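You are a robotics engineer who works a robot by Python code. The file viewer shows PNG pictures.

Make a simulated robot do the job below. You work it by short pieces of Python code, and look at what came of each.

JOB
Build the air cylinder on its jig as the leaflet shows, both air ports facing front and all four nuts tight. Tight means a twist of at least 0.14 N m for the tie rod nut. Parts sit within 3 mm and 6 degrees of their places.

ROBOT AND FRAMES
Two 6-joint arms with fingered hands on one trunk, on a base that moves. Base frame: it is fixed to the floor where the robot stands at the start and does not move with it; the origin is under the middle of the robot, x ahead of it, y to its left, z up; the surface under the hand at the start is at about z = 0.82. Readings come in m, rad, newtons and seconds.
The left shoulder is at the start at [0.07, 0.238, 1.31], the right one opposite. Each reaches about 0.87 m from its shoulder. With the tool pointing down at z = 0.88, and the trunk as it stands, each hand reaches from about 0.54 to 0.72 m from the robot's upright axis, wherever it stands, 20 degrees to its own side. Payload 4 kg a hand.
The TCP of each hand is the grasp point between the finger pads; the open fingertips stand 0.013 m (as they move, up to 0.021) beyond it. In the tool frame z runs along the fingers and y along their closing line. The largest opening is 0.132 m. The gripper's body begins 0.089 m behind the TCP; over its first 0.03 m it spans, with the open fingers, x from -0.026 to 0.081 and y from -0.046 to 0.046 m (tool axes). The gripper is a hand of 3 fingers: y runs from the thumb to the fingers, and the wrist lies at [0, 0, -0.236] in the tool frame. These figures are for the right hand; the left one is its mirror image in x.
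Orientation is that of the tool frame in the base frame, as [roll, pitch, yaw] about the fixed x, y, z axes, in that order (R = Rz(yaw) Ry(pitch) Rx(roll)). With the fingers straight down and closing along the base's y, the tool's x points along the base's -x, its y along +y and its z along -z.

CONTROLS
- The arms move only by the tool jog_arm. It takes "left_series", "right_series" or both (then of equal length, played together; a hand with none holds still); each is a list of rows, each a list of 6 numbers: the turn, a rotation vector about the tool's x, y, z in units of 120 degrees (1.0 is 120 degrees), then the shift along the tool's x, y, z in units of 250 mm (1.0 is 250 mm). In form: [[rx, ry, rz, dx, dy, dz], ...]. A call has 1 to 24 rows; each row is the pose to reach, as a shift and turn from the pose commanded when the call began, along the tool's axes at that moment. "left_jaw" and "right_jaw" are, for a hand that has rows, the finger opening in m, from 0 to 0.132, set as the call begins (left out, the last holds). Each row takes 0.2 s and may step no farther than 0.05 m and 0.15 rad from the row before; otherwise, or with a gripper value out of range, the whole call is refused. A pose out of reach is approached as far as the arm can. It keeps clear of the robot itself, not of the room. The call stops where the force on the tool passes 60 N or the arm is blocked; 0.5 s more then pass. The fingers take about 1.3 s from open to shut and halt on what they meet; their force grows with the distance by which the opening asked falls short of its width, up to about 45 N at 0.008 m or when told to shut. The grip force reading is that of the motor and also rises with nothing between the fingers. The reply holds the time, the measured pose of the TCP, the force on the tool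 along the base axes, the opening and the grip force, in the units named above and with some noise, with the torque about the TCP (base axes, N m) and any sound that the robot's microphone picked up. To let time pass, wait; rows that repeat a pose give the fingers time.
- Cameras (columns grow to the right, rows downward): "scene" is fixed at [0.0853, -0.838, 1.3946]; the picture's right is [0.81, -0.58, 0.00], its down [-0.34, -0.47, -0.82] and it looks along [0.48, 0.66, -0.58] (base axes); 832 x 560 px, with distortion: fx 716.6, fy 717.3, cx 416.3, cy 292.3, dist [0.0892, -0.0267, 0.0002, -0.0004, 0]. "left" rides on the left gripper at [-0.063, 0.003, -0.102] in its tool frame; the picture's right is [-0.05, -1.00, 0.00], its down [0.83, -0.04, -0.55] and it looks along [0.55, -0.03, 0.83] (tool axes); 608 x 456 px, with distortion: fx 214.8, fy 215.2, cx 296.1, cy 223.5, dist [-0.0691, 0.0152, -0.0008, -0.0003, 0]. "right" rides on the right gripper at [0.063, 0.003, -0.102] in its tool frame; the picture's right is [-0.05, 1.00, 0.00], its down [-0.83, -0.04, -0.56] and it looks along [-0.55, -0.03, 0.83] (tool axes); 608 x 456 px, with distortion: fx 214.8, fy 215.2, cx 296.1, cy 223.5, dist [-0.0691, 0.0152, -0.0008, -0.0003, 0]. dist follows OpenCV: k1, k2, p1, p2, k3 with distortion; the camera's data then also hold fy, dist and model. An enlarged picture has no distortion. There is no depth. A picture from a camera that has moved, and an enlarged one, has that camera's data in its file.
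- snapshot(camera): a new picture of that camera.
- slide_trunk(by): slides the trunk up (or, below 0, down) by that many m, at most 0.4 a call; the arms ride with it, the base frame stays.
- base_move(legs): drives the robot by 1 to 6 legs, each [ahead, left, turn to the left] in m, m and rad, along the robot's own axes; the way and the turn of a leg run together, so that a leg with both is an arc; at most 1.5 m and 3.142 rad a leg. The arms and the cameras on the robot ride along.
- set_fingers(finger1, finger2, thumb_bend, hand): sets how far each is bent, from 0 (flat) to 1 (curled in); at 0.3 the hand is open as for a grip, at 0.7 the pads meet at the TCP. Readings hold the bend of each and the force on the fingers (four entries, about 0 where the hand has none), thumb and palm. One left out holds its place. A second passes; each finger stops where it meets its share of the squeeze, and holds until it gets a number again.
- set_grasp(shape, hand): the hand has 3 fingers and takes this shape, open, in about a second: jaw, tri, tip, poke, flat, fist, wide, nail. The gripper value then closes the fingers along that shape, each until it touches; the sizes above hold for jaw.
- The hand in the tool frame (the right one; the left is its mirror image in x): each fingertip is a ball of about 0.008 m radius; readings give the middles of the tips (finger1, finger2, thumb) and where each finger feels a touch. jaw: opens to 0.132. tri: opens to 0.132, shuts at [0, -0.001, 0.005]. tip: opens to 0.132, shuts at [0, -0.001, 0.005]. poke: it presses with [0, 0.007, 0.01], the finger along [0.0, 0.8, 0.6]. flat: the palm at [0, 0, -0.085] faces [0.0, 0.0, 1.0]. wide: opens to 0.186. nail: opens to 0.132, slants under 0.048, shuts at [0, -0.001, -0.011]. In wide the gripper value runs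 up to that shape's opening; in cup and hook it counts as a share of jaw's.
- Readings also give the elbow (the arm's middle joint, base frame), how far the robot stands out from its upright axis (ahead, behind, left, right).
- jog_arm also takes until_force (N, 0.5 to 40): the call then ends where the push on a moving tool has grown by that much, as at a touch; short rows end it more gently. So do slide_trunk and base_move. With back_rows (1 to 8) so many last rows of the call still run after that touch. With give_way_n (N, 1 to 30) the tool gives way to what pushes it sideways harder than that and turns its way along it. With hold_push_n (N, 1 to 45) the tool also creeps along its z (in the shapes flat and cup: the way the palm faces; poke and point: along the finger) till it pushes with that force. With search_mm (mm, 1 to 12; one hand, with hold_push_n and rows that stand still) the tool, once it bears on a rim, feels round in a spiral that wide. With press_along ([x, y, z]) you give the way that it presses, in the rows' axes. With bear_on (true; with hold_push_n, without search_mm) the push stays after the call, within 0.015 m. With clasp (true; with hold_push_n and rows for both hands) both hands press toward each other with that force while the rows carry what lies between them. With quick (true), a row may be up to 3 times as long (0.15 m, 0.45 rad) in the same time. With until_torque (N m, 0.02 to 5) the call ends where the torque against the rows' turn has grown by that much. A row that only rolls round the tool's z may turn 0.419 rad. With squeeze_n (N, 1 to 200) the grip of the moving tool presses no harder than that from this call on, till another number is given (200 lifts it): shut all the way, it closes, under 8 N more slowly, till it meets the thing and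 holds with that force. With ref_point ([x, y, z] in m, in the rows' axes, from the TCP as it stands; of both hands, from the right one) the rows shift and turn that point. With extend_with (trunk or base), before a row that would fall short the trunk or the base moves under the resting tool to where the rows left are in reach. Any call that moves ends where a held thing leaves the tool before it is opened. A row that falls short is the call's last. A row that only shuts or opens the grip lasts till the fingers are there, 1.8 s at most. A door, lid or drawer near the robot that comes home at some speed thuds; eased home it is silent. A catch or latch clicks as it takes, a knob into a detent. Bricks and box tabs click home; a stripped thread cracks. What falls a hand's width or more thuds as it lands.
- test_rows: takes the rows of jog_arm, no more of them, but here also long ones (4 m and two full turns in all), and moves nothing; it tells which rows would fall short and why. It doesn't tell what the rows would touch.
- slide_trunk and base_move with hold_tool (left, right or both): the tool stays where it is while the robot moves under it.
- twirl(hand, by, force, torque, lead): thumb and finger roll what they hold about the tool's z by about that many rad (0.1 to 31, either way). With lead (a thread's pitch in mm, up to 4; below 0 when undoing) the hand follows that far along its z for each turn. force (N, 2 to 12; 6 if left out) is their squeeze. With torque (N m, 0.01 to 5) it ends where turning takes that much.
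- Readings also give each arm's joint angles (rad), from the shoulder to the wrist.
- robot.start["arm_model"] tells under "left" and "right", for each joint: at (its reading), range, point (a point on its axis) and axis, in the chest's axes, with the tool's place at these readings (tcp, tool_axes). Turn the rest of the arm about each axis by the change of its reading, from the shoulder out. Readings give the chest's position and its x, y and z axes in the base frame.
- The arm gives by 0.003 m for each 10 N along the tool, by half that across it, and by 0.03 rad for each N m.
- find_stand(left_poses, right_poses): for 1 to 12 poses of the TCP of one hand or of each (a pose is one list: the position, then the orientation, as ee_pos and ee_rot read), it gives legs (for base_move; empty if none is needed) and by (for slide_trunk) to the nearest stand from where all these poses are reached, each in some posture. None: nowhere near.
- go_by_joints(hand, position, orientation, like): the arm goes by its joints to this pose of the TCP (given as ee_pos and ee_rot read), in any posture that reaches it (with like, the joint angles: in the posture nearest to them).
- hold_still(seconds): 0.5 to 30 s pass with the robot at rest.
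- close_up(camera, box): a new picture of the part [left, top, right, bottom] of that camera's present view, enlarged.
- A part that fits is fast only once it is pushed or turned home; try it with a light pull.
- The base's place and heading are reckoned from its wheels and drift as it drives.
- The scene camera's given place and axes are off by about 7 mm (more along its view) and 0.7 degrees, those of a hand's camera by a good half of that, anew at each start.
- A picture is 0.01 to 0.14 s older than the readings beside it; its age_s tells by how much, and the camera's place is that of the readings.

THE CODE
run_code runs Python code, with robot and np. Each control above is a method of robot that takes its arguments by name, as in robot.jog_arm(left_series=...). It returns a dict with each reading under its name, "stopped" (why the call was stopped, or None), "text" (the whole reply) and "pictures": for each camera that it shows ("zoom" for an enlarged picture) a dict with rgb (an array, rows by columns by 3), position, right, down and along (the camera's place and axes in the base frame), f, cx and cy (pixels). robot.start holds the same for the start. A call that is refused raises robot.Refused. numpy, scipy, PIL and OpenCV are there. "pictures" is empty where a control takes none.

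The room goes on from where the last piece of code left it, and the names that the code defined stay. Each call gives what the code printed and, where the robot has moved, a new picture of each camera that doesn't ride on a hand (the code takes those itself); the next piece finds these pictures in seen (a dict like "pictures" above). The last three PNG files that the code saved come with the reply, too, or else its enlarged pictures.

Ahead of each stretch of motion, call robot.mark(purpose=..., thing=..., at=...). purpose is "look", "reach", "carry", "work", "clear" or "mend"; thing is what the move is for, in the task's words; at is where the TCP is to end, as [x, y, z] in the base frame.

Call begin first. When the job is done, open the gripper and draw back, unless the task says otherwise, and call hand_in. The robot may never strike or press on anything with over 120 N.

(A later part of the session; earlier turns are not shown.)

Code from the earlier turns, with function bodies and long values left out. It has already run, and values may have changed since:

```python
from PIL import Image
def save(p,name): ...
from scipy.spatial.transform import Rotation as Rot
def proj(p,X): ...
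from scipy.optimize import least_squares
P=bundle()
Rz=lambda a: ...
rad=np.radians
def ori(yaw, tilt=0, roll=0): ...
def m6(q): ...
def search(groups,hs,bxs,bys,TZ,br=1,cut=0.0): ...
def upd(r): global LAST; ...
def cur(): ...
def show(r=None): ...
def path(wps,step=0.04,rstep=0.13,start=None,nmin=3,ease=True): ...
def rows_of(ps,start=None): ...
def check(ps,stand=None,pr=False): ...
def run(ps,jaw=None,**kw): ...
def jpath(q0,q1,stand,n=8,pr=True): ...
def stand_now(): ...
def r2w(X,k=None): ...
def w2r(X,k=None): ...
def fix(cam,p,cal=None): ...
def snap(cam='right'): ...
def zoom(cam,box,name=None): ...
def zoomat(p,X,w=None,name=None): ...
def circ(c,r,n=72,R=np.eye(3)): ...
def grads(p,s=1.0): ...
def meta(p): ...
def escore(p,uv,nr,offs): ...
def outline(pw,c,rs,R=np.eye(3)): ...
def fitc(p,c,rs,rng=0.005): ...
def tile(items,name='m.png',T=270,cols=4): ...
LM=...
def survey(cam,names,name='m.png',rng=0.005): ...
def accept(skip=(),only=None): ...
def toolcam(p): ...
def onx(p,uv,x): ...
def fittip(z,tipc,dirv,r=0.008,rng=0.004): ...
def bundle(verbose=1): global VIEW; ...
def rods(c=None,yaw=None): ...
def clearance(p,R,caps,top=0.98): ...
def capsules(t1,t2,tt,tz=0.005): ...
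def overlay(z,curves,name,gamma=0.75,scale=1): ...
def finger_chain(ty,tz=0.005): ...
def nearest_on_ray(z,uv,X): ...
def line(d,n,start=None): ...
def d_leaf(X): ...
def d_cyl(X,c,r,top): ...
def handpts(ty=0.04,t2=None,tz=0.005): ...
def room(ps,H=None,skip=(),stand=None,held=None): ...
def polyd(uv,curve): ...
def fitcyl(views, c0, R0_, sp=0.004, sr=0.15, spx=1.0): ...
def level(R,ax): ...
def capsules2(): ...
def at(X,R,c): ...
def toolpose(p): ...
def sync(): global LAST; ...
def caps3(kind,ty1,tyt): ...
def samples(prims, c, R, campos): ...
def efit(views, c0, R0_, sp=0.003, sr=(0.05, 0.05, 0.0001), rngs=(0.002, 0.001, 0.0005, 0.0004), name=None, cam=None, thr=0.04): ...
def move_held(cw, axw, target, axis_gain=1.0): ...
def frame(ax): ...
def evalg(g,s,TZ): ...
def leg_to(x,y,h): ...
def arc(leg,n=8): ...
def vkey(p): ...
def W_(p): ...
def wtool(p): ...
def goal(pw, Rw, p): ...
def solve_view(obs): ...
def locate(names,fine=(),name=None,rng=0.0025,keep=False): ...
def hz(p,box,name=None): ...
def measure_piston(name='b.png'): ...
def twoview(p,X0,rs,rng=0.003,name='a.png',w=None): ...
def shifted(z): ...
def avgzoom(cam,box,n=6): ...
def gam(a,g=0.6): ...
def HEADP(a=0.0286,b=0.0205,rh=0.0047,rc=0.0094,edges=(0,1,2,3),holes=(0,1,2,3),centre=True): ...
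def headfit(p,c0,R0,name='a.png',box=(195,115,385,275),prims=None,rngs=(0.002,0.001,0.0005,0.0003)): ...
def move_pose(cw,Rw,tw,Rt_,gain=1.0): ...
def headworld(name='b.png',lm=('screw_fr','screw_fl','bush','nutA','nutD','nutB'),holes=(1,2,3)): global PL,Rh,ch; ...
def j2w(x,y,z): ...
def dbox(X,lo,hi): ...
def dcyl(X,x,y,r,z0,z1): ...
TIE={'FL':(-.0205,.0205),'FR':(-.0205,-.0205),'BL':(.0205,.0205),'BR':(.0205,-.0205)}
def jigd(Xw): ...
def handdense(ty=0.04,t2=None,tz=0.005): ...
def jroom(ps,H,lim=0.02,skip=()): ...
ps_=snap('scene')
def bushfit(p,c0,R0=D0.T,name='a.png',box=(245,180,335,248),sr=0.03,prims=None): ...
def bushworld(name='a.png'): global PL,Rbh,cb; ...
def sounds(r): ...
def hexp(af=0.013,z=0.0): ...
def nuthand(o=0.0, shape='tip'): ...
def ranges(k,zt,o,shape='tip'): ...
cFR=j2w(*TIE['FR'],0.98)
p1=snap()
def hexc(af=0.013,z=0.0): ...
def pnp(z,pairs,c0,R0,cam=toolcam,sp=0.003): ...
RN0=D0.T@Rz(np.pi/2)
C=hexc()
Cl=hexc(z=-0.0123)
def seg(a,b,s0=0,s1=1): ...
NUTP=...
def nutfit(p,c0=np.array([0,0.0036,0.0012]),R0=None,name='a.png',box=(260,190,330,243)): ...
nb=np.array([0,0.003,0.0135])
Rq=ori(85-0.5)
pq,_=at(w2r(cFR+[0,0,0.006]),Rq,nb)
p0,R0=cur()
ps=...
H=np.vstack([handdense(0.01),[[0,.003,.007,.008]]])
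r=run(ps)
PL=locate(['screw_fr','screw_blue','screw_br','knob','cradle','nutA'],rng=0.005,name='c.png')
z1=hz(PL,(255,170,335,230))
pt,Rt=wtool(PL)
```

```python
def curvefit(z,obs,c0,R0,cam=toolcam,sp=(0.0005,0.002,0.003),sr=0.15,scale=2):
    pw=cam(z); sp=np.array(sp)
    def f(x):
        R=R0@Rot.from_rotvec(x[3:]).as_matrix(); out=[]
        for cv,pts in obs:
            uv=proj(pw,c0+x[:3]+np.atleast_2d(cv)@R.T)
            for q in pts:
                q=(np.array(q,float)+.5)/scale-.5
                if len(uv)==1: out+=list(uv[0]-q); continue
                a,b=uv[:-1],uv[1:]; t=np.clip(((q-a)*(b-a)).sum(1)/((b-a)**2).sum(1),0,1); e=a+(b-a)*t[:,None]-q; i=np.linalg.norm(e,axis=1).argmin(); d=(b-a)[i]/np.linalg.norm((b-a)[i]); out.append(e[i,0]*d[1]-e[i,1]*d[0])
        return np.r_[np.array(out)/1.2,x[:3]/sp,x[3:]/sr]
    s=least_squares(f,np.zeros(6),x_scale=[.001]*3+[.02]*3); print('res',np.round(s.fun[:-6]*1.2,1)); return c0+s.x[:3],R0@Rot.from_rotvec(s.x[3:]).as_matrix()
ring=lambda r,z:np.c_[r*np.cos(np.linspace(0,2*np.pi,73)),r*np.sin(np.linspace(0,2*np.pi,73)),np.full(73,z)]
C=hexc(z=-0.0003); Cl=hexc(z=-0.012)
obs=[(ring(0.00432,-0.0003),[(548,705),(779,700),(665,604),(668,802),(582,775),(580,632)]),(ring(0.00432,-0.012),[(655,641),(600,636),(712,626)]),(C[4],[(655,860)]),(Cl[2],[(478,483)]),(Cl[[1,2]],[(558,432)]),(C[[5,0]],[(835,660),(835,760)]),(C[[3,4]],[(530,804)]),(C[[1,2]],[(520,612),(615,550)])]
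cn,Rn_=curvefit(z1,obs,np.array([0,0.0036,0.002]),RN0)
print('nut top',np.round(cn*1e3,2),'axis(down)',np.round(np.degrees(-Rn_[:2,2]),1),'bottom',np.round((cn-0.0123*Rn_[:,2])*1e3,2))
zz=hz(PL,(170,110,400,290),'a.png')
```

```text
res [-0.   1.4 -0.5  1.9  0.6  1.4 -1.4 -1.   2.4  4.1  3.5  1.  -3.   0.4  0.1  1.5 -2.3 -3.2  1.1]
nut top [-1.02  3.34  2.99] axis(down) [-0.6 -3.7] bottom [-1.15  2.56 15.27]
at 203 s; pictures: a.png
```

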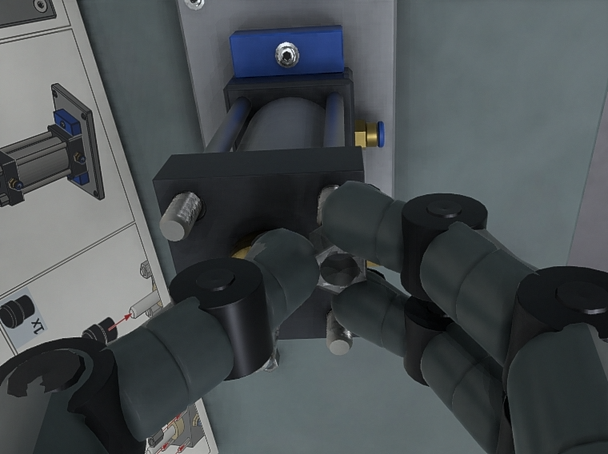

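```python
def loc2(coarse,fine,name='c.png',rng=0.004):
    p=snap(); VIEW.pop(vkey(p),None); obs=[]; items=[]
    for grp,rg in ((coarse,rng),(fine,0.0025)):
        for n in grp:
            z=zoomat(p,P[n],608/8)
            if z is None: continue
            z['position']=p['position']
            c,uv,o=fitc(z,P[n],LM[n] if n not in TIE else [0.0029,(0.004,-0.0014)],rg); obs.append((n,z,c)); items.append((z,c,uv,'%s %.1f %.1f'%(n,o[0]*1e3,o[1]*1e3)))
        if obs: e=solve_view(obs)
    print('view',np.round(VIEW[vkey(p)]*1e3,1),e)
    if name: tile(items,name,T=240,cols=5)
    return p
for i in range(2):
    PL=loc2(['screw_fr','screw_br'],['BR','FL']); pt,Rt=wtool(PL); print(Rt.T@(cFR-pt),Rt.T@(P['FR']-pt))
z1=hz(PL,(255,170,335,230))
a=np.linspace(0,2*np.pi,40)
overlay(z1,[np.vstack([circ(cFR-[0,0,0.0014],0.004),circ(cFR,0.0029),circ(cFR-[0,0,0.015],0.004)]),np.linspace(j2w(-.0286,-.0286,.965),j2w(.0286,-.0286,.965),40)],'a.png',scale=2,gamma=0.6)
```

```text
view [ 0.1 -0.3 -1.1  0.2  0.4 -0.2] {'screw_fr': 0.7, 'screw_br': 0.5, 'BR': 0.3, 'FL': 0.9}
[0.0032 0.0022 0.0184] [0.0032 0.0022 0.0184]
view [ 0.1 -0.3 -1.1  0.2  0.4 -0.2] {'screw_fr': 0.7, 'screw_br': 0.5, 'BR': 0.3, 'FL': 0.9}
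[0.0032 0.0022 0.0184] [0.0032 0.0022 0.0184]
at 203 s; pictures: c.png, a.png
```

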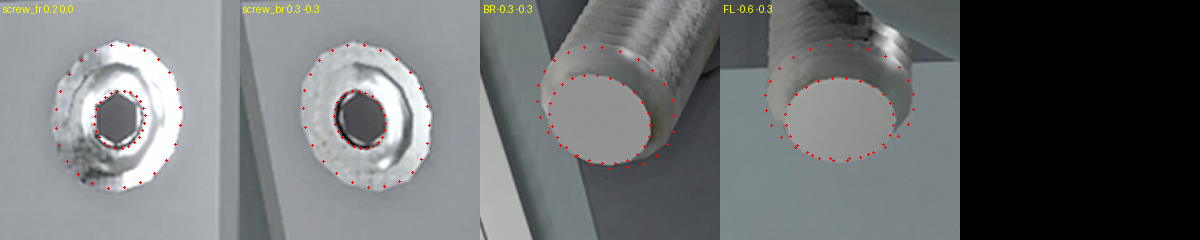

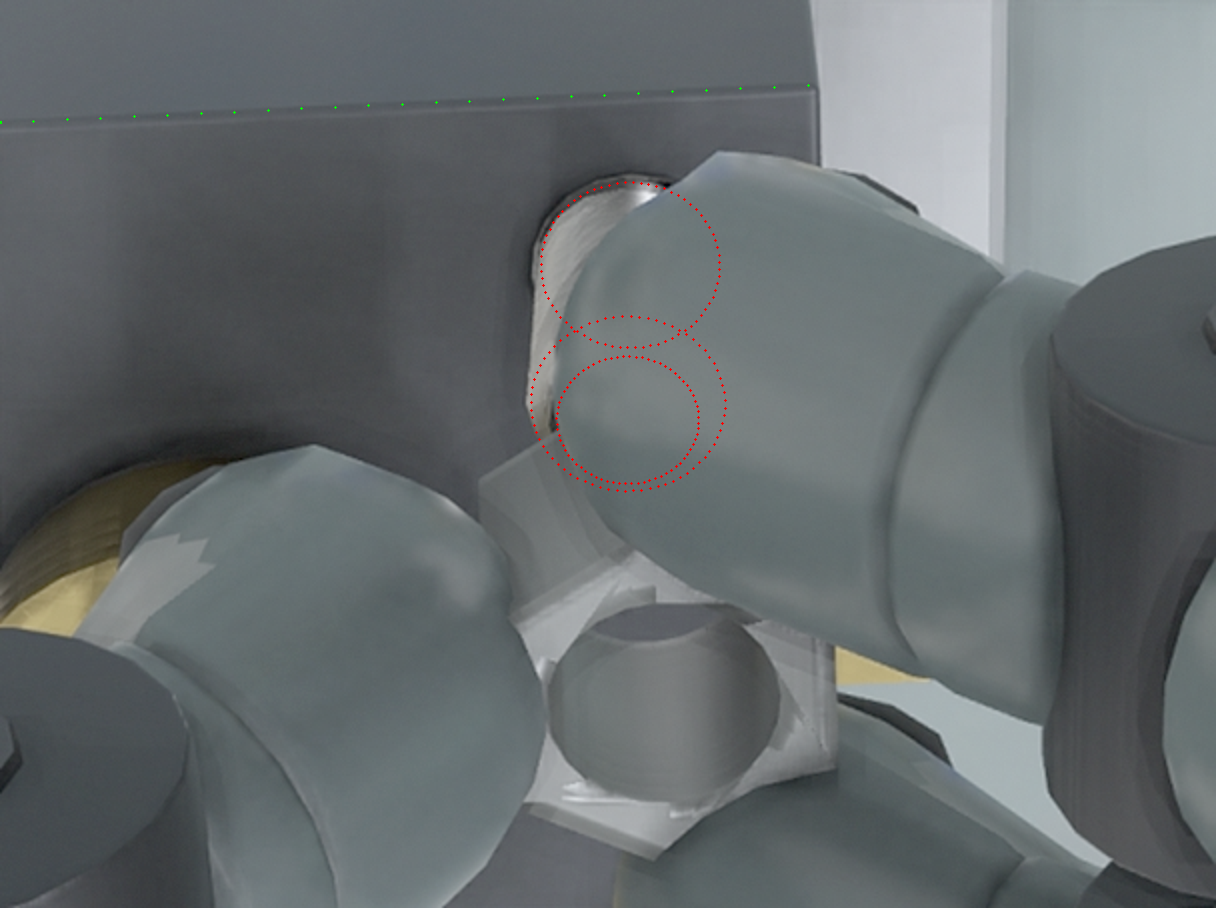

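```python
nb=np.array([-0.0006,0.0027,0.0148]); nax=np.array([0.01,0.055,-1]); nax/=np.linalg.norm(nax)
g=move_held(pt+Rt@nb,Rt@nax,cFR+[0,0,0.0025],0.85)
r=run(path([g],step=0.003,rstep=0.02),until_force=2.5); show()
PL=loc2(['screw_fr','screw_br'],['BR','FL']); pt,Rt=wtool(PL); print(np.round((Rt.T@(cFR-pt)-nb)*1e3,2),Rt@nax)
z1=hz(PL,(255,170,335,230))
overlay(z1,[np.vstack([circ(cFR-[0,0,0.0014],0.004),circ(cFR,0.0029),circ(cFR-[0,0,0.015],0.004)]),np.linspace(j2w(-.0286,-.0286,.965),j2w(.0286,-.0286,.965),40)],'a.png',scale=1.5,gamma=0.6)
zS=zoomat(ps_,cFR+[0,0,0.008],55,'b.png')
```

```text
stopped: None | t 205.1 pos [0.4952, -0.2213, 0.999] rot [177.4  -0.2 -95.6] F [-0.1, 0.7, 0.1] T [-0.01, -0.03, 0.02] open 0.0004 grip 6.3
  tips [[0.0123, 0.009, 0.0053], [-0.0115, 0.0094, 0.0056], [0.0004, -0.0101, 0.004]] bend [0.7, 0.69, 0.7] ff [3.8, 3.7, 0.0, 0.1, 5.9, 0.0] q [0.204, 0.649, 0.0, 1.389, -2.468, 1.649, 1.134] chest z 1.4866
view [ 0.2  0.1 -0.6  1.2 -1.1  0.2] {'screw_fr': 0.4, 'screw_br': 0.4, 'BR': 0.3, 'FL': 0.7}
[-0.97 -0.86  3.34] [-0.0116 -0.0041  0.9999]
at 205 s; pictures: scene, c.png, a.png, b.png
```

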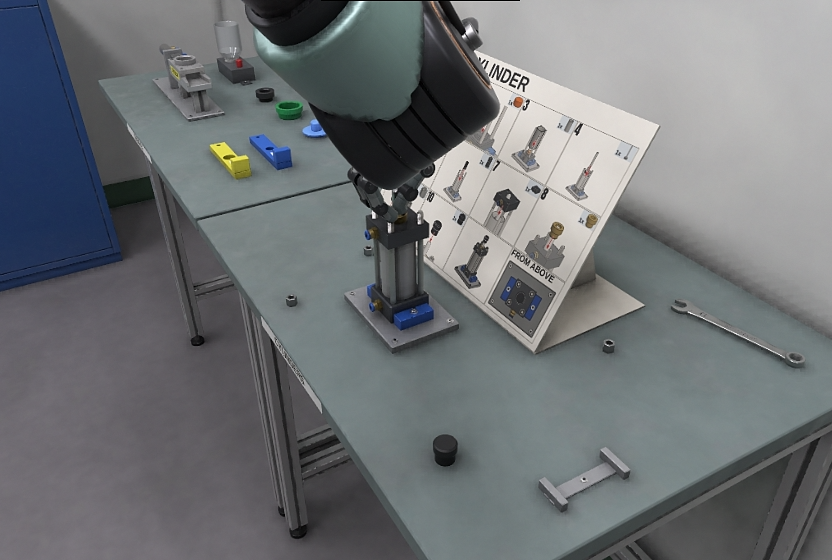

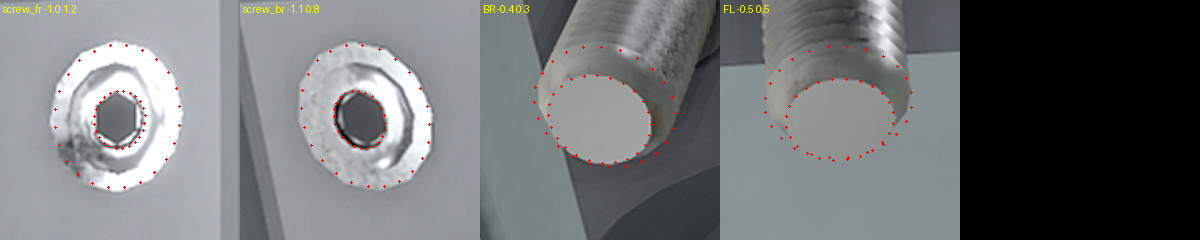

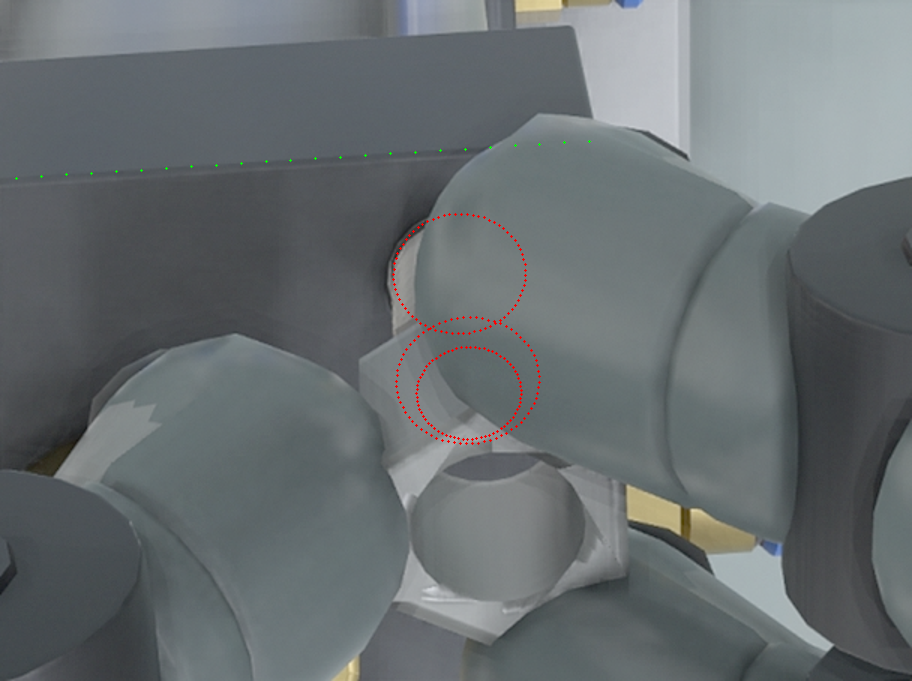

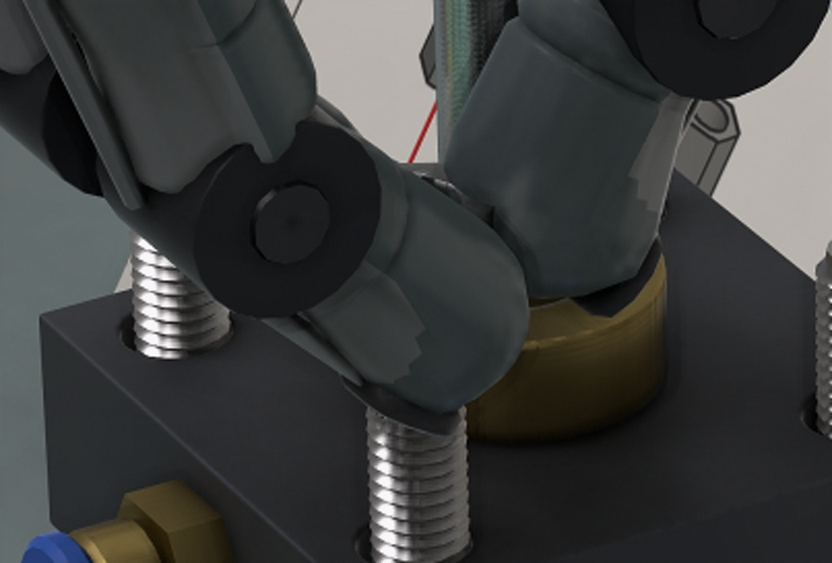

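```python
p,R=cur(); d=R@np.array([-0.0007,-0.0007,0]); d[2]=0
ps=[(p+d+[0,0,-z],R) for z in (0.001,0.0025,0.004,0.0055,0.007,0.0085,0.010,0.0115,0.013,0.0145,0.016)]
r=run(ps,until_force=2.5); show(); print(sounds(r))
def where(name='a.png',k='FR',fine=('BR','FL'),coarse=('screw_fr','screw_br')):
    global PL,pt,Rt,z1
    PL=loc2(coarse,fine,name=None); pt,Rt=wtool(PL); c=j2w(*TIE[k],0.98); print('rod top in tool',np.round((Rt.T@(c-pt))*1e3,2),'tcp z %.4f'%pt[2])
    z1=hz(PL,(255,170,335,230))
    overlay(z1,[np.vstack([circ(c-[0,0,0.0014],0.004),circ(c,0.0029),circ(c-[0,0,0.015],0.004)])],name,scale=1.5,gamma=0.6)
where(); zS=zoomat(ps_,cFR+[0,0,0.004],55,'b.png')
```

```text
stopped: stopped in row 11 (right hand): the force on the tool changed by as much as was asked; the commanded pose now lies on the row's line, as far along as the tool got | t 207.9 pos [0.4928, -0.2203, 0.9834] rot [177.4  -0.2 -95.7] F [2.5, 1.1, -2.3] T [0.01, -0.01, 0.04] open 0.0001 grip 6.1
  tips [[0.0121, 0.007, 0.0057], [-0.0115, 0.0094, 0.0056], [0.0004, -0.0101, 0.004]] bend [0.7, 0.7, 0.7] ff [3.4, 4.4, 0.0, 0.0, 6.5, 0.0] q [0.208, 0.627, 0.0, 1.349, -2.494, 1.618, 1.114] chest z 1.4855
['right_touch: [[0.0061, 0.0041, 0.0047], [-0.0059, 0.0071, 0.0051], [0.0002, -0.0036, 0.005]]']
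view [ 0.3 -0.1 -0.7  1.3 -0.5  0.1] {'screw_fr': 0.4, 'screw_br': 0.4, 'BR': 0.5, 'FL': 0.6}
rod top in tool [-0.41  2.98  3.02] tcp z 0.9829
at 208 s; pictures: scene, a.png, b.png
```

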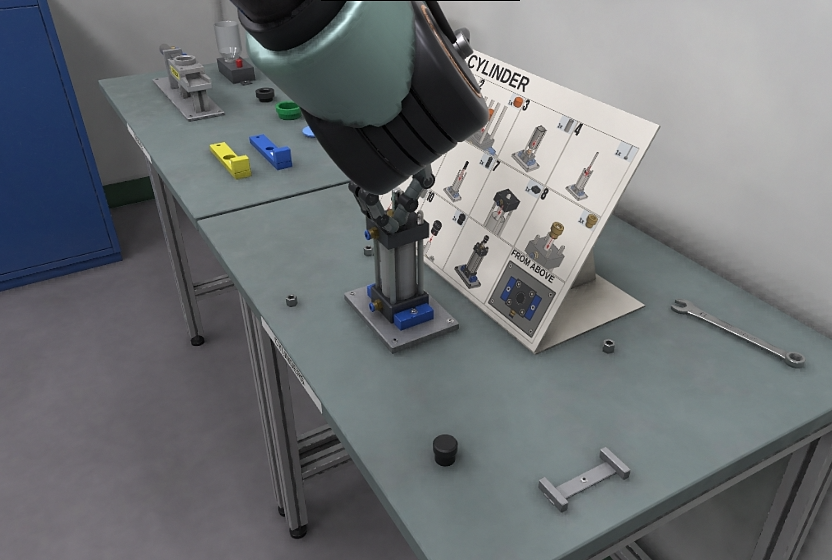

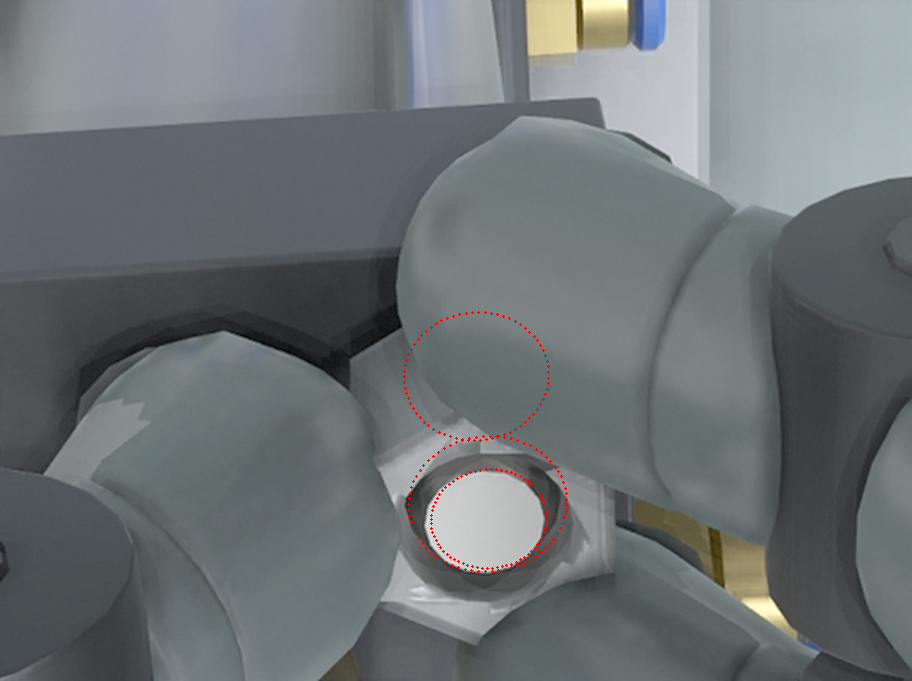

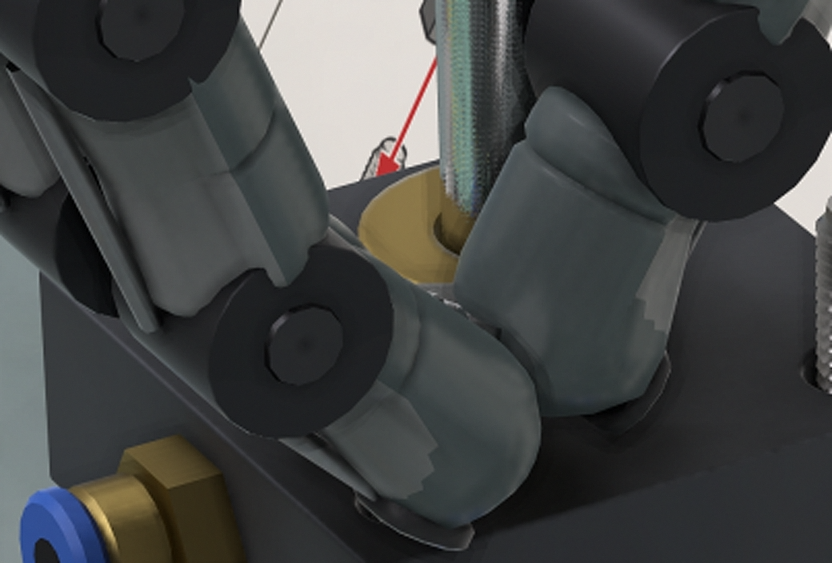

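```python
robot.mark(purpose='work',thing='tie rod nut',at=[float(x) for x in cur()[0]])
def about(axp,deg,n,dz=0,start=None,shift=(0,0,0)):
    # rows that turn the tool about the vertical through the tool-frame point axp
    p,R=start or cur(); c=p+R@axp; out=[]
    for i in range(n):
        s=(i+1)/n; Q=Rz(rad(deg*s)); out.append((c+Q@(p-c)+[0,0,dz*s]+np.array(shift)*s,Q@R))
    return out
axp=np.array([-0.0004,0.003,0.005])
r=run(about(axp,-18,3,dz=-0.0008,shift=(0.0004,0.0002,0)),until_torque=0.15); show(); print(sounds(r))
r=upd(robot.twirl(hand='right',by=0.35,force=6,torque=0.2,lead=1.25)); show(); print(r['text'][-900:])
where(); zS=zoomat(ps_,cFR+[0,0,0.004],55,'b.png')
```

```text
stopped: None | t 208.8 pos [0.494, -0.2212, 0.9842] rot [ 177.3   -0.5 -113.9] F [2.2, 0.0, -3.5] T [0.0, -0.04, -0.01] open 0.0001 grip 5.9
  tips [[0.0121, 0.007, 0.0057], [-0.0115, 0.0094, 0.0056], [0.0004, -0.0101, 0.004]] bend [0.7, 0.69, 0.7] ff [3.7, 3.8, 0.0, 0.0, 6.1, 0.0] q [0.199, 0.634, 0.0, 1.354, -2.477, 1.607, 1.435] chest z 1.4855
['right_touch: [[0.0058, 0.0046, 0.0051], [-0.0061, 0.0063, 0.0043], [-0.0004, -0.0037, 0.0055]]']
stopped: None | t 214.0 pos [0.4926, -0.2221, 0.9847] rot [ 178.    -1.  -133.6] F [0.0, -0.5, -0.8] T [-0.05, 0.04, -0.01] open 0.005 grip 0.0
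  tips [[0.0119, 0.0118, 0.0067], [-0.0119, 0.0113, 0.0049], [-0.0007, -0.0138, 0.005]] bend [0.68, 0.68, 0.68] ff [0.7, 0.1, 0.1, 0.0, 0.0, 0.1] q [0.194, 0.634, 0.0, 1.365, -2.484, 1.606, 1.784] chest z 1.4862
2071, -0.0407, 1.3094]
right_ee_pos: [0.4926, -0.2221, 0.9847]
right_ee_rot: [3.106, -0.017, -2.331]
right_force: [0.0, -0.5, -0.8]
right_mean force: [-0.9, -0.97, -1.07]
right_ft_torque: [-0.05, 0.04, -0.01]
right_opening: 0.005
right_grasp_force: 0.0
right_shape: tip
right_bend: [0.68, 0.68, 0.68]
right_finger forces: [0.7, 0.1, 0.1, 0.0, 0.0, 0.1]
right_fingertips: [[0.0119, 0.0118, 0.0067], [-0.0119, 0.0113, 0.0049], [-0.0007, -0.0138, 0.005]]
right_touch: [[0.0049, 0.0065, 0.0059], -, -]
right_joint angles: [0.194, 0.634, 0.0, 1.365, -2.484, 1.606, 1.784]
right_elbow: [0.3163, -0.4878, 1.2408]
trunk travel left (down, up): [-0.932, 0.008]
robot x, y, heading: [-0.1306, -0.4489, 1.143]
stands out: [0.744, 0.268, 0.32, 0.534]
chest position: [-0.1286, -0.4422, 1.4862]
chest axes: [[0.4146, 0.91, -0.0028], [-0.91, 0.4146, 0.0007], [0.0018, 0.0023, 1.0]]
fingers rolled: 0.349
strokes: 1
view [ 0.8 -0.5 -0.9  0.9 -0.6 -0.5] {'screw_fr': 1.3, 'screw_br': 0.7, 'BR': 3.8, 'FL': 8.8}
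rod top in tool [0.38 1.45 5.38] tcp z 0.9853
at 214 s; pictures: scene, a.png, b.png
```

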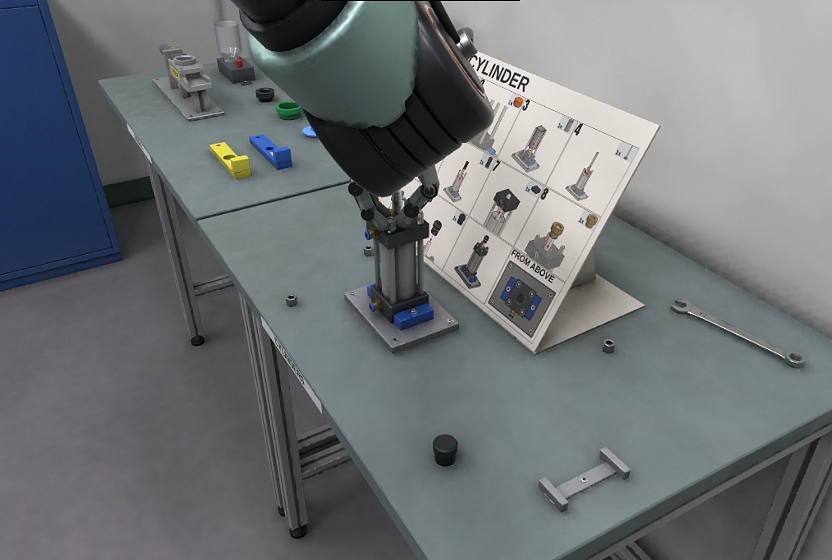

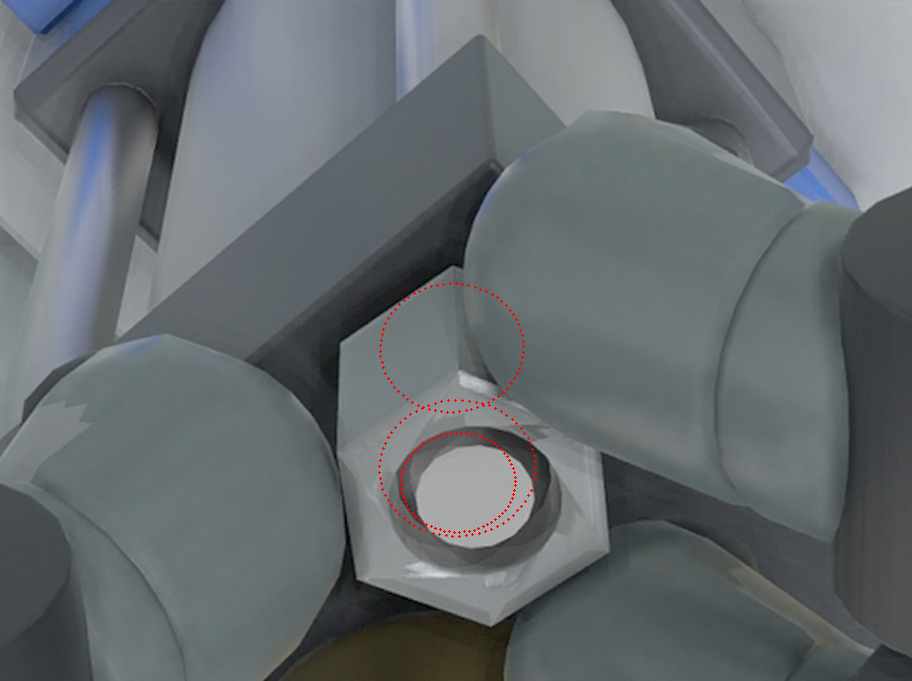

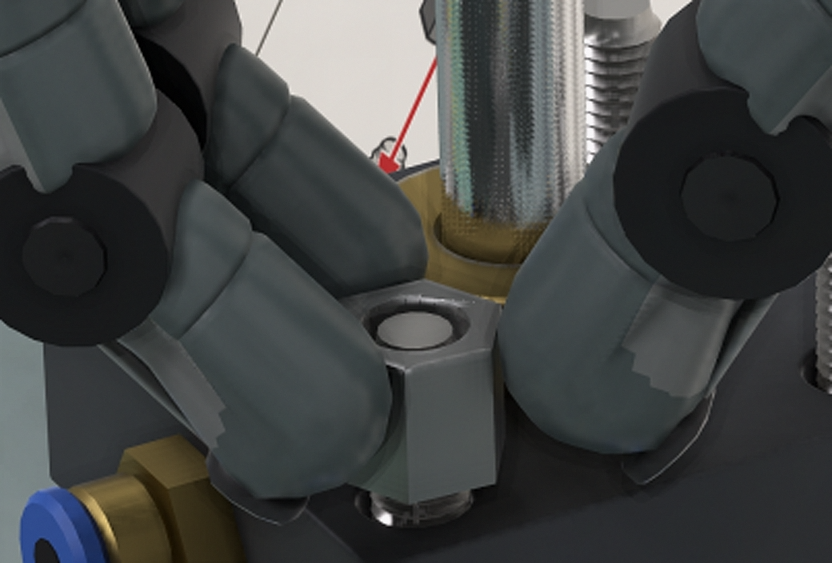

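```python
def nutlook(name='a.png',zt=None):
    # rod top and hexagon heading in the tool frame, from the hand camera
    p=snap(); z=hz(p,(258,182,332,238)); return p,z
def hexangle(z,c,name=None):
    pw=toolcam(z); best=[]
    for a in np.arange(-30,30,1.5):
        R=RN0@Rz(rad(a)); X,T=samples(hexp(0.013),c,R,pw['position']); Xw=c+X@R.T; uv=proj(pw,Xw); t=proj(pw,Xw+1e-4*T@R.T)-uv; t/=np.linalg.norm(t,axis=1,keepdims=True); nr=np.stack([t[:,1],-t[:,0]],1)
        g=np.arange(-30,31,2.); offs=np.stack(np.meshgrid(g,g),-1).reshape(-1,2); s=escore(z,uv,nr,offs); best.append((s.max(),a,offs[s.argmax()],uv))
    s,a,o,uv=max(best,key=lambda b:b[0]); return a,o,uv+o
p,R=cur(); axp=np.array([-0.0005,0.0024,0.005]); c=p+R@axp; AX=np.array([0,0.0032,0.005])
R1=ori(89-0.5); g=at(c+[0,0,-0.0003],R1,AX)
ps=[(p,R)]+path([g],rstep=0.12)
r=run(ps,jaw=0.011); show(); print(sounds(r))
p_,za=nutlook(); a,o,uv=hexangle(za,np.array([0,0.0032,0.003])); print(a,o)
p,R=cur(); r=run([(p,R)],jaw=0.001,squeeze_n=6); show(); print(sounds(r))
p_,zb=nutlook(); b,o2,uv2=hexangle(zb,np.array([0,0.0032,0.003])); print(b,o2)
tile([(za,uv.mean(0),uv,'open %.0f'%a),(zb,uv2.mean(0),uv2,'shut %.0f'%b)],'a.png',T=450)
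```

```text
stopped: None | t 216.6 pos [0.4945, -0.221, 0.9832] rot [179.7  -0.3 -91.7] F [-0.4, -0.1, -0.2] T [0.04, -0.01, 0.02] open 0.0101 grip 0.2
  tips [[0.012, 0.0136, 0.0065], [-0.0126, 0.0138, 0.0048], [0.0006, -0.0147, 0.0051]] bend [0.66, 0.66, 0.67] ff [0.0, 0.1, 0.0, 0.0, 0.0, 0.0] q [0.197, 0.616, 0.0, 1.375, -2.538, 1.611, 1.059] chest z 1.4862
[]
21.0 [8. 4.]
stopped: None | t 217.7 pos [0.4945, -0.2209, 0.983] rot [179.6  -0.3 -91.8] F [-0.8, 0.0, 0.9] T [-0.03, 0.0, -0.01] open 0.0025 grip 4.1
  tips [[0.0117, 0.0088, 0.0053], [-0.0117, 0.0097, 0.0053], [0.0003, -0.0099, 0.0042]] bend [0.69, 0.68, 0.69] ff [2.9, 3.0, 0.0, 0.0, 3.7, 0.0] q [0.197, 0.616, 0.0, 1.375, -2.538, 1.611, 1.061] chest z 1.4862
['right_touch: [[0.0061, 0.007, 0.0057], [-0.0072, 0.0052, 0.0047], [0.002, -0.003, 0.0038]]']
15.0 [6. 6.]
at 218 s; pictures: scene, a.png
```

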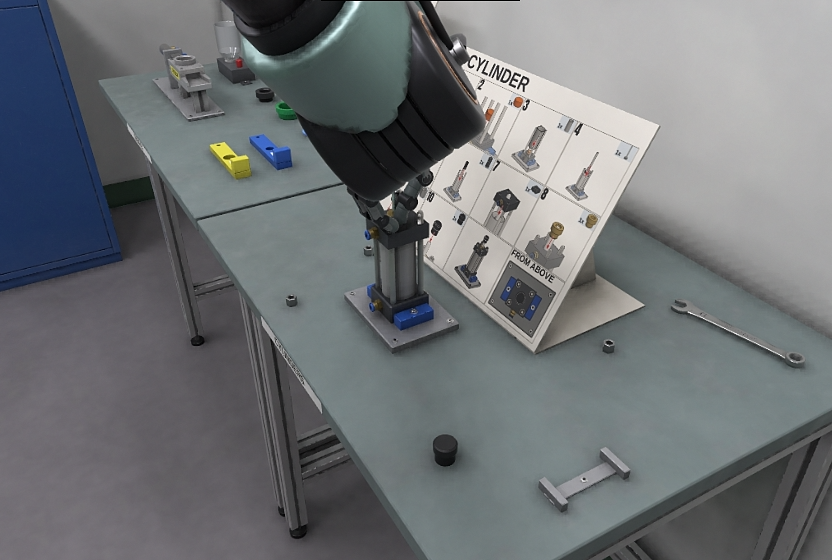

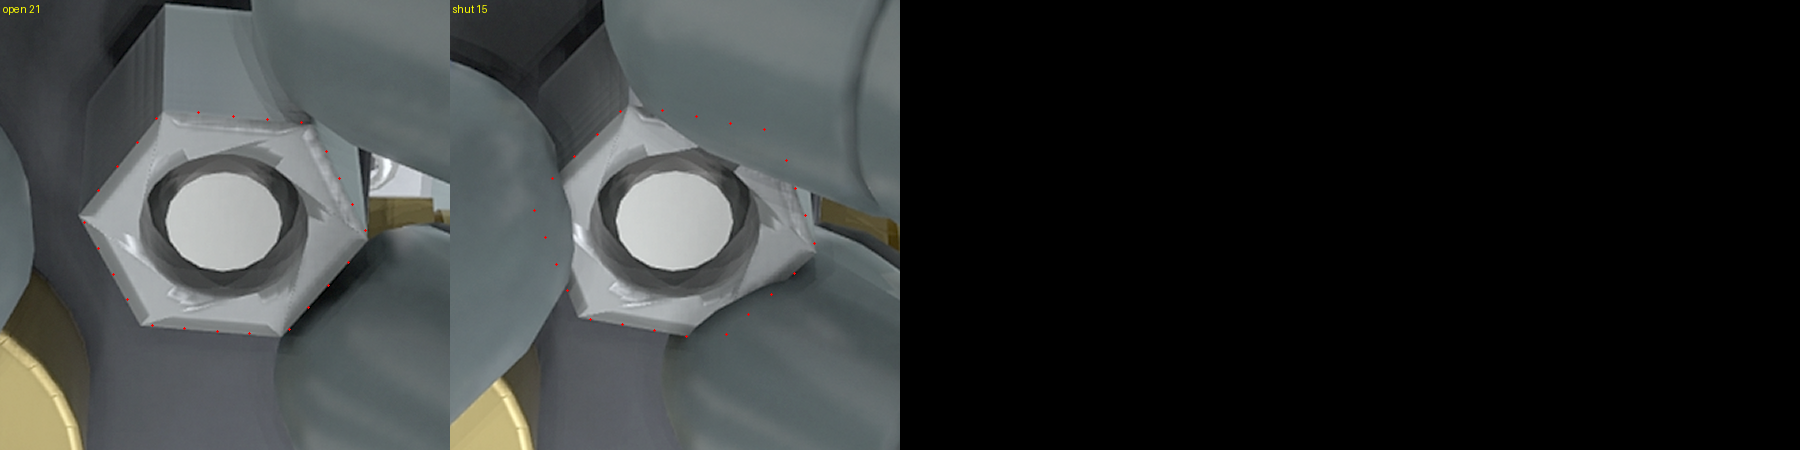

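```python
def roll(deg,n,dz=0.0,jaw=None,hold=0,dxy=(0,0),**kw):
    # deg>0: clockwise from above (tightening), about the nut's axis; dz>0: down
    rows=[[0.]*6]*hold+[[0,0,deg/120*(i+1)/n,dxy[0]/.25*(i+1)/n,dxy[1]/.25*(i+1)/n,dz/.25*(i+1)/n] for i in range(n)]
    a=dict(right_series=[[float(x) for x in r_] for r_ in rows],ref_point=[0,0.0032,0.005],**kw)
    if jaw is not None: a['right_jaw']=jaw
    return upd(robot.jog_arm(**a))
def yaw(): R=cur()[1]; return np.degrees(np.arctan2(-R[1,0],-R[0,0]))%360
def brief(r,tag=''):
    print(tag,'t %.1f'%r['clock'],'yaw %.0f z %.4f'%(yaw(),r['right_ee_pos'][2]),'F',r['right_force'],'Tz',r['right_ft_torque'][2],'op',r['right_opening'],'ff',[r['right_finger forces'][i] for i in (0,1,4)],r.get('heard',''),(r['stopped'] or '')[:90])
def gap(k='FR',name='b.png'):
    c=j2w(*TIE[k],0.972); z=zoomat(ps_,c,42)
    overlay(z,[circ(j2w(*TIE[k],0.965),0.0075),circ(j2w(*TIE[k],0.98),0.0029)],name,gamma=0.6); return z
log=[]
r=roll(48,3); brief(r,'turn')
for i in range(2):
    r=roll(-48,3,jaw=0.011,hold=1,dz=0.0002); brief(r,'back')
    p_,za=nutlook(); a,o,uv=hexangle(za,np.array([0,0.0032,0.003])); print(a,o)
    r=roll(48,3,jaw=0.001,hold=1); brief(r,'turn')
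    p_,zb=nutlook(); b,o2,uv2=hexangle(zb,np.array([0,0.0032,0.003])); print(b,o2)
tile([(za,uv.mean(0),uv,'open %.0f'%a),(zb,uv2.mean(0),uv2,'shut %.0f'%b)],'a.png',T=450,cols=2); gap()
```

```text
turn t 218.8 yaw 40 z 0.9841 F [-0.4, -2.3, -0.1] Tz 0.03 op 0.002 ff [2.8, 2.9, 4.6]  
back t 220.9 yaw 88 z 0.9848 F [0.0, 0.4, -0.3] Tz 0.0 op 0.0102 ff [0.3, 0.1, 0.1]  
24.0 [10. -4.]
turn t 222.6 yaw 40 z 0.9853 F [-2.0, -1.4, 0.6] Tz 0.02 op 0.0042 ff [4.3, 3.4, 2.3]  
-4.5 [ 8. -4.]
back t 224.5 yaw 89 z 0.9850 F [-0.3, 0.2, -0.2] Tz 0.02 op 0.0094 ff [0.4, 0.0, 0.0]  
7.5 [12. -6.]
turn t 226.0 yaw 40 z 0.9848 F [-2.0, -2.3, -0.1] Tz 0.0 op 0.0028 ff [4.7, 2.9, 4.4]  
12.0 [-4. -8.]
at 226 s; pictures: scene, a.png, b.png
```

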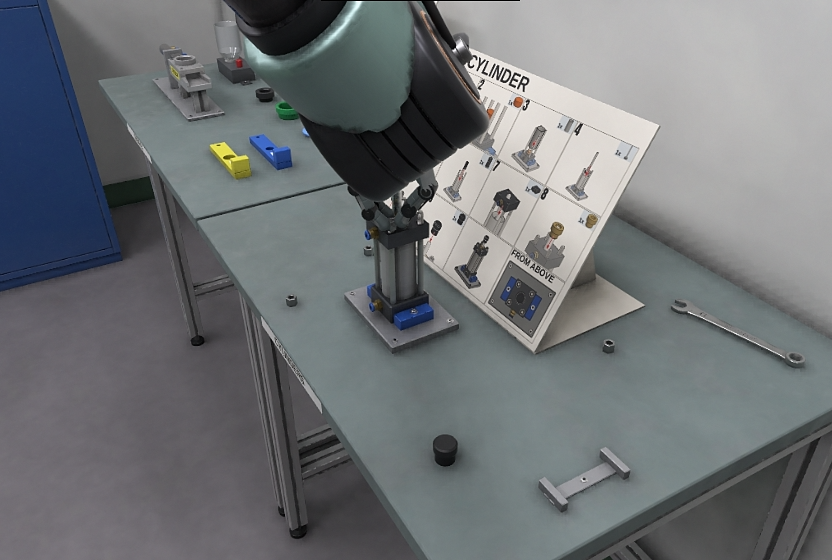

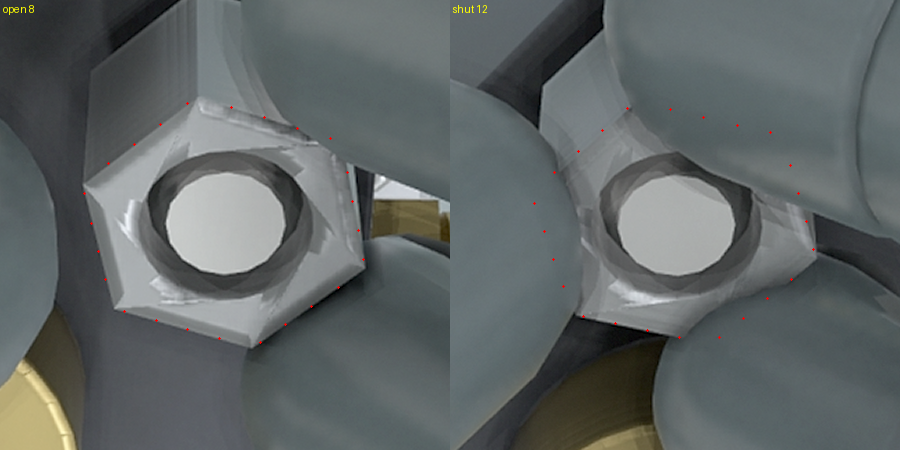

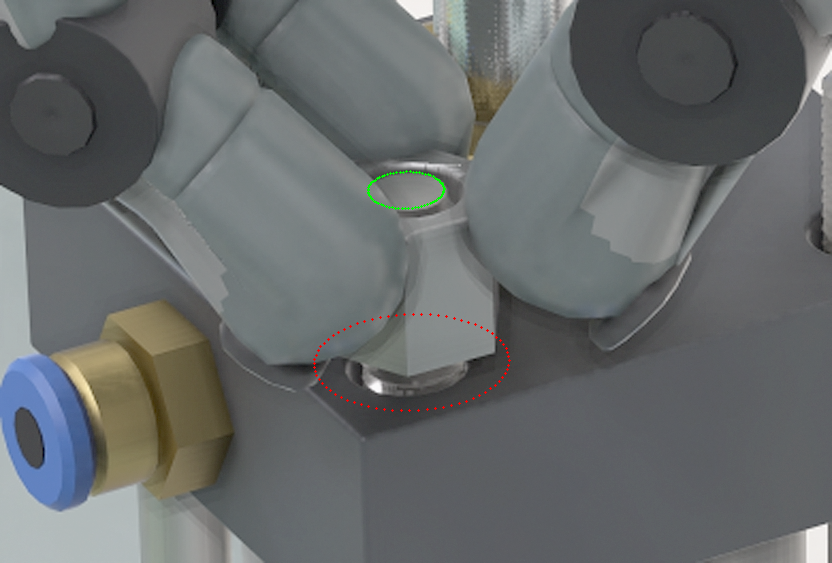

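```python
def strokes(n,deg=45,dz=0.00018,first_back=None,first_dz=0.0,dxy=(0,0),tq=0.07,look=True):
    for i in range(n):
        r=roll(-(first_back if i==0 and first_back else deg),3,jaw=0.011,hold=1,dz=dz+(first_dz if i==0 else 0),dxy=dxy if i==0 else (0,0))
        a=None
        if r['stopped'] or np.linalg.norm(r['right_force'])>6: brief(r,'BACK'); return r
        if look: p_,za=nutlook(); a,o,uv=hexangle(za,np.array([0,0.0032,0.003]))
        r=roll(deg,3,jaw=0.001,hold=1,squeeze_n=6); brief(r,'%d hex %s off %s'%(i,a,o if look else ''))
        if r['stopped'] or r['right_ft_torque'][2]>tq or np.linalg.norm(r['right_force'])>8: break
    return r
r=strokes(8,first_back=49,first_dz=0.0015); gap()
p_,zb=nutlook(); save(zb,'a.png')
```

```text
0 hex 22.5 off [10.  8.] t 229.7 yaw 44 z 0.9828 F [0.0, -0.6, 0.8] Tz 0.04 op 0.0052 ff [3.8, 3.5, 5.7]  
1 hex -22.5 off [4. 0.] t 233.1 yaw 44 z 0.9812 F [-0.1, -2.3, 0.1] Tz 0.04 op 0.005 ff [4.5, 2.7, 4.6]  
2 hex 15.0 off [ 2. 10.] t 236.3 yaw 44 z 0.9820 F [-3.6, -2.7, -0.2] Tz 0.06 op 0.0056 ff [5.7, 2.7, 4.4]  
3 hex -15.0 off [ 8. 12.] t 240.2 yaw 44 z 0.9819 F [0.9, -0.8, 0.0] Tz 0.04 op 0.0036 ff [2.6, 3.1, 4.8]  
4 hex 18.0 off [ 6. 16.] t 243.8 yaw 44 z 0.9814 F [-0.5, -0.1, 1.4] Tz 0.04 op 0.0049 ff [2.2, 2.6, 3.3]  
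5 hex 25.5 off [10. 20.] t 247.3 yaw 44 z 0.9816 F [0.0, -1.6, -0.1] Tz 0.04 op 0.0041 ff [3.8, 2.5, 4.5]  
6 hex 13.5 off [ 0. 12.] t 250.8 yaw 44 z 0.9826 F [-2.4, -1.8, -0.3] Tz 0.04 op 0.0031 ff [3.8, 3.8, 4.4]  
7 hex 25.5 off [ 8. 20.] t 254.6 yaw 44 z 0.9805 F [-0.9, -1.3, -0.4] Tz 0.03 op 0.0035 ff [3.6, 2.1, 3.8]
at 255 s; pictures: scene, b.png, a.png
```

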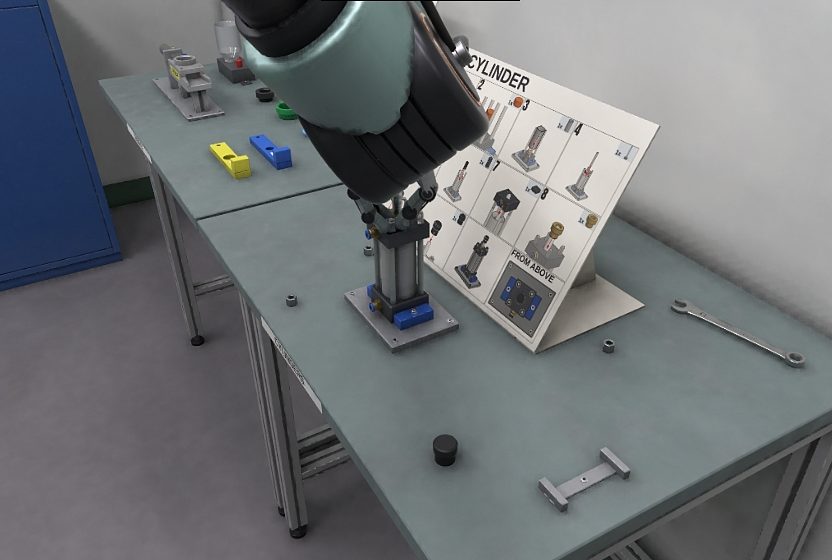

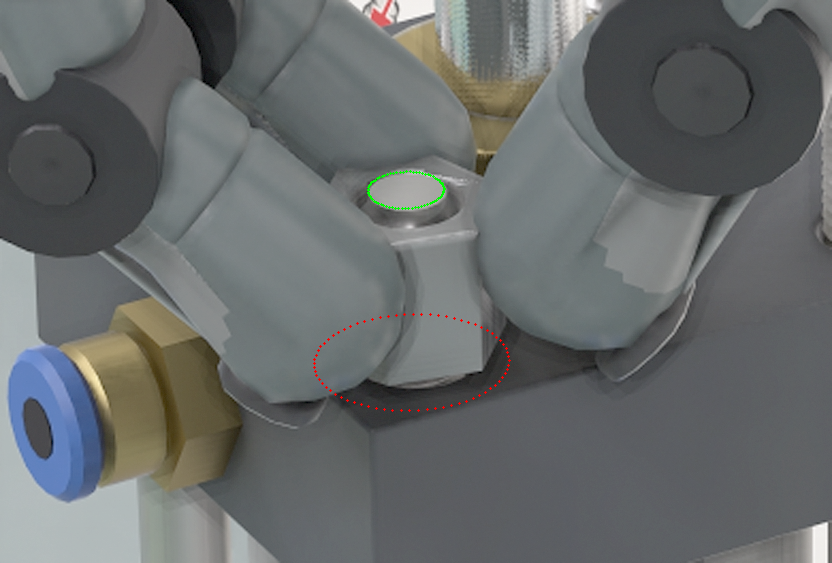

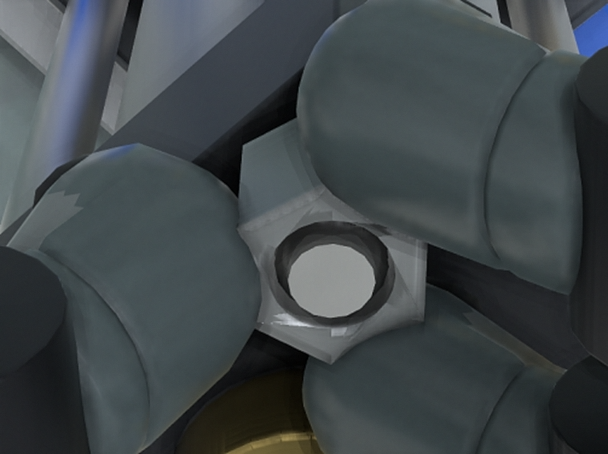

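```python
r=strokes(9,deg=44,first_back=45,dz=0.0001,tq=0.08); gap()
p_,zb=nutlook(); save(zb,'a.png')
```

```text
0 hex 12.0 off [12. 16.] t 257.9 yaw 45 z 0.9816 F [-2.4, -1.8, 0.7] Tz 0.04 op 0.0012 ff [4.0, 3.5, 4.4]  
1 hex 27.0 off [16. 16.] t 261.5 yaw 45 z 0.9806 F [-0.8, -1.1, -0.2] Tz 0.03 op 0.0039 ff [4.1, 2.6, 3.9]  
2 hex -4.5 off [16. 18.] t 264.7 yaw 45 z 0.9796 F [-1.7, -2.3, 0.2] Tz 0.04 op 0.0012 ff [5.3, 3.7, 4.9]  
3 hex 19.5 off [ 8. 22.] t 268.4 yaw 45 z 0.9803 F [-2.2, -2.3, 0.4] Tz 0.01 op 0.0023 ff [3.6, 3.1, 4.2]  
4 hex 27.0 off [12. 22.] t 272.1 yaw 45 z 0.9822 F [-0.1, -1.1, -0.2] Tz 0.02 op 0.0035 ff [3.2, 2.4, 3.2]  
5 hex 16.5 off [ 6. 18.] t 275.7 yaw 45 z 0.9807 F [-0.2, -2.9, -0.4] Tz 0.01 op 0.0038 ff [3.1, 2.6, 4.9]  
6 hex 28.5 off [ 8. 18.] t 279.2 yaw 45 z 0.9810 F [-0.5, -4.5, 0.9] Tz 0.02 op 0.0047 ff [4.4, 1.5, 4.8]  
7 hex 16.5 off [-2. 26.] t 282.1 yaw 45 z 0.9808 F [-0.1, -2.7, -0.3] Tz 0.02 op 0.0047 ff [3.3, 2.3, 5.3]  
8 hex -30.0 off [ 4. 12.] t 285.6 yaw 45 z 0.9806 F [0.3, -2.7, -0.1] Tz 0.02 op 0.0054 ff [3.3, 1.6, 3.5]
at 286 s; pictures: scene, b.png, a.png
```

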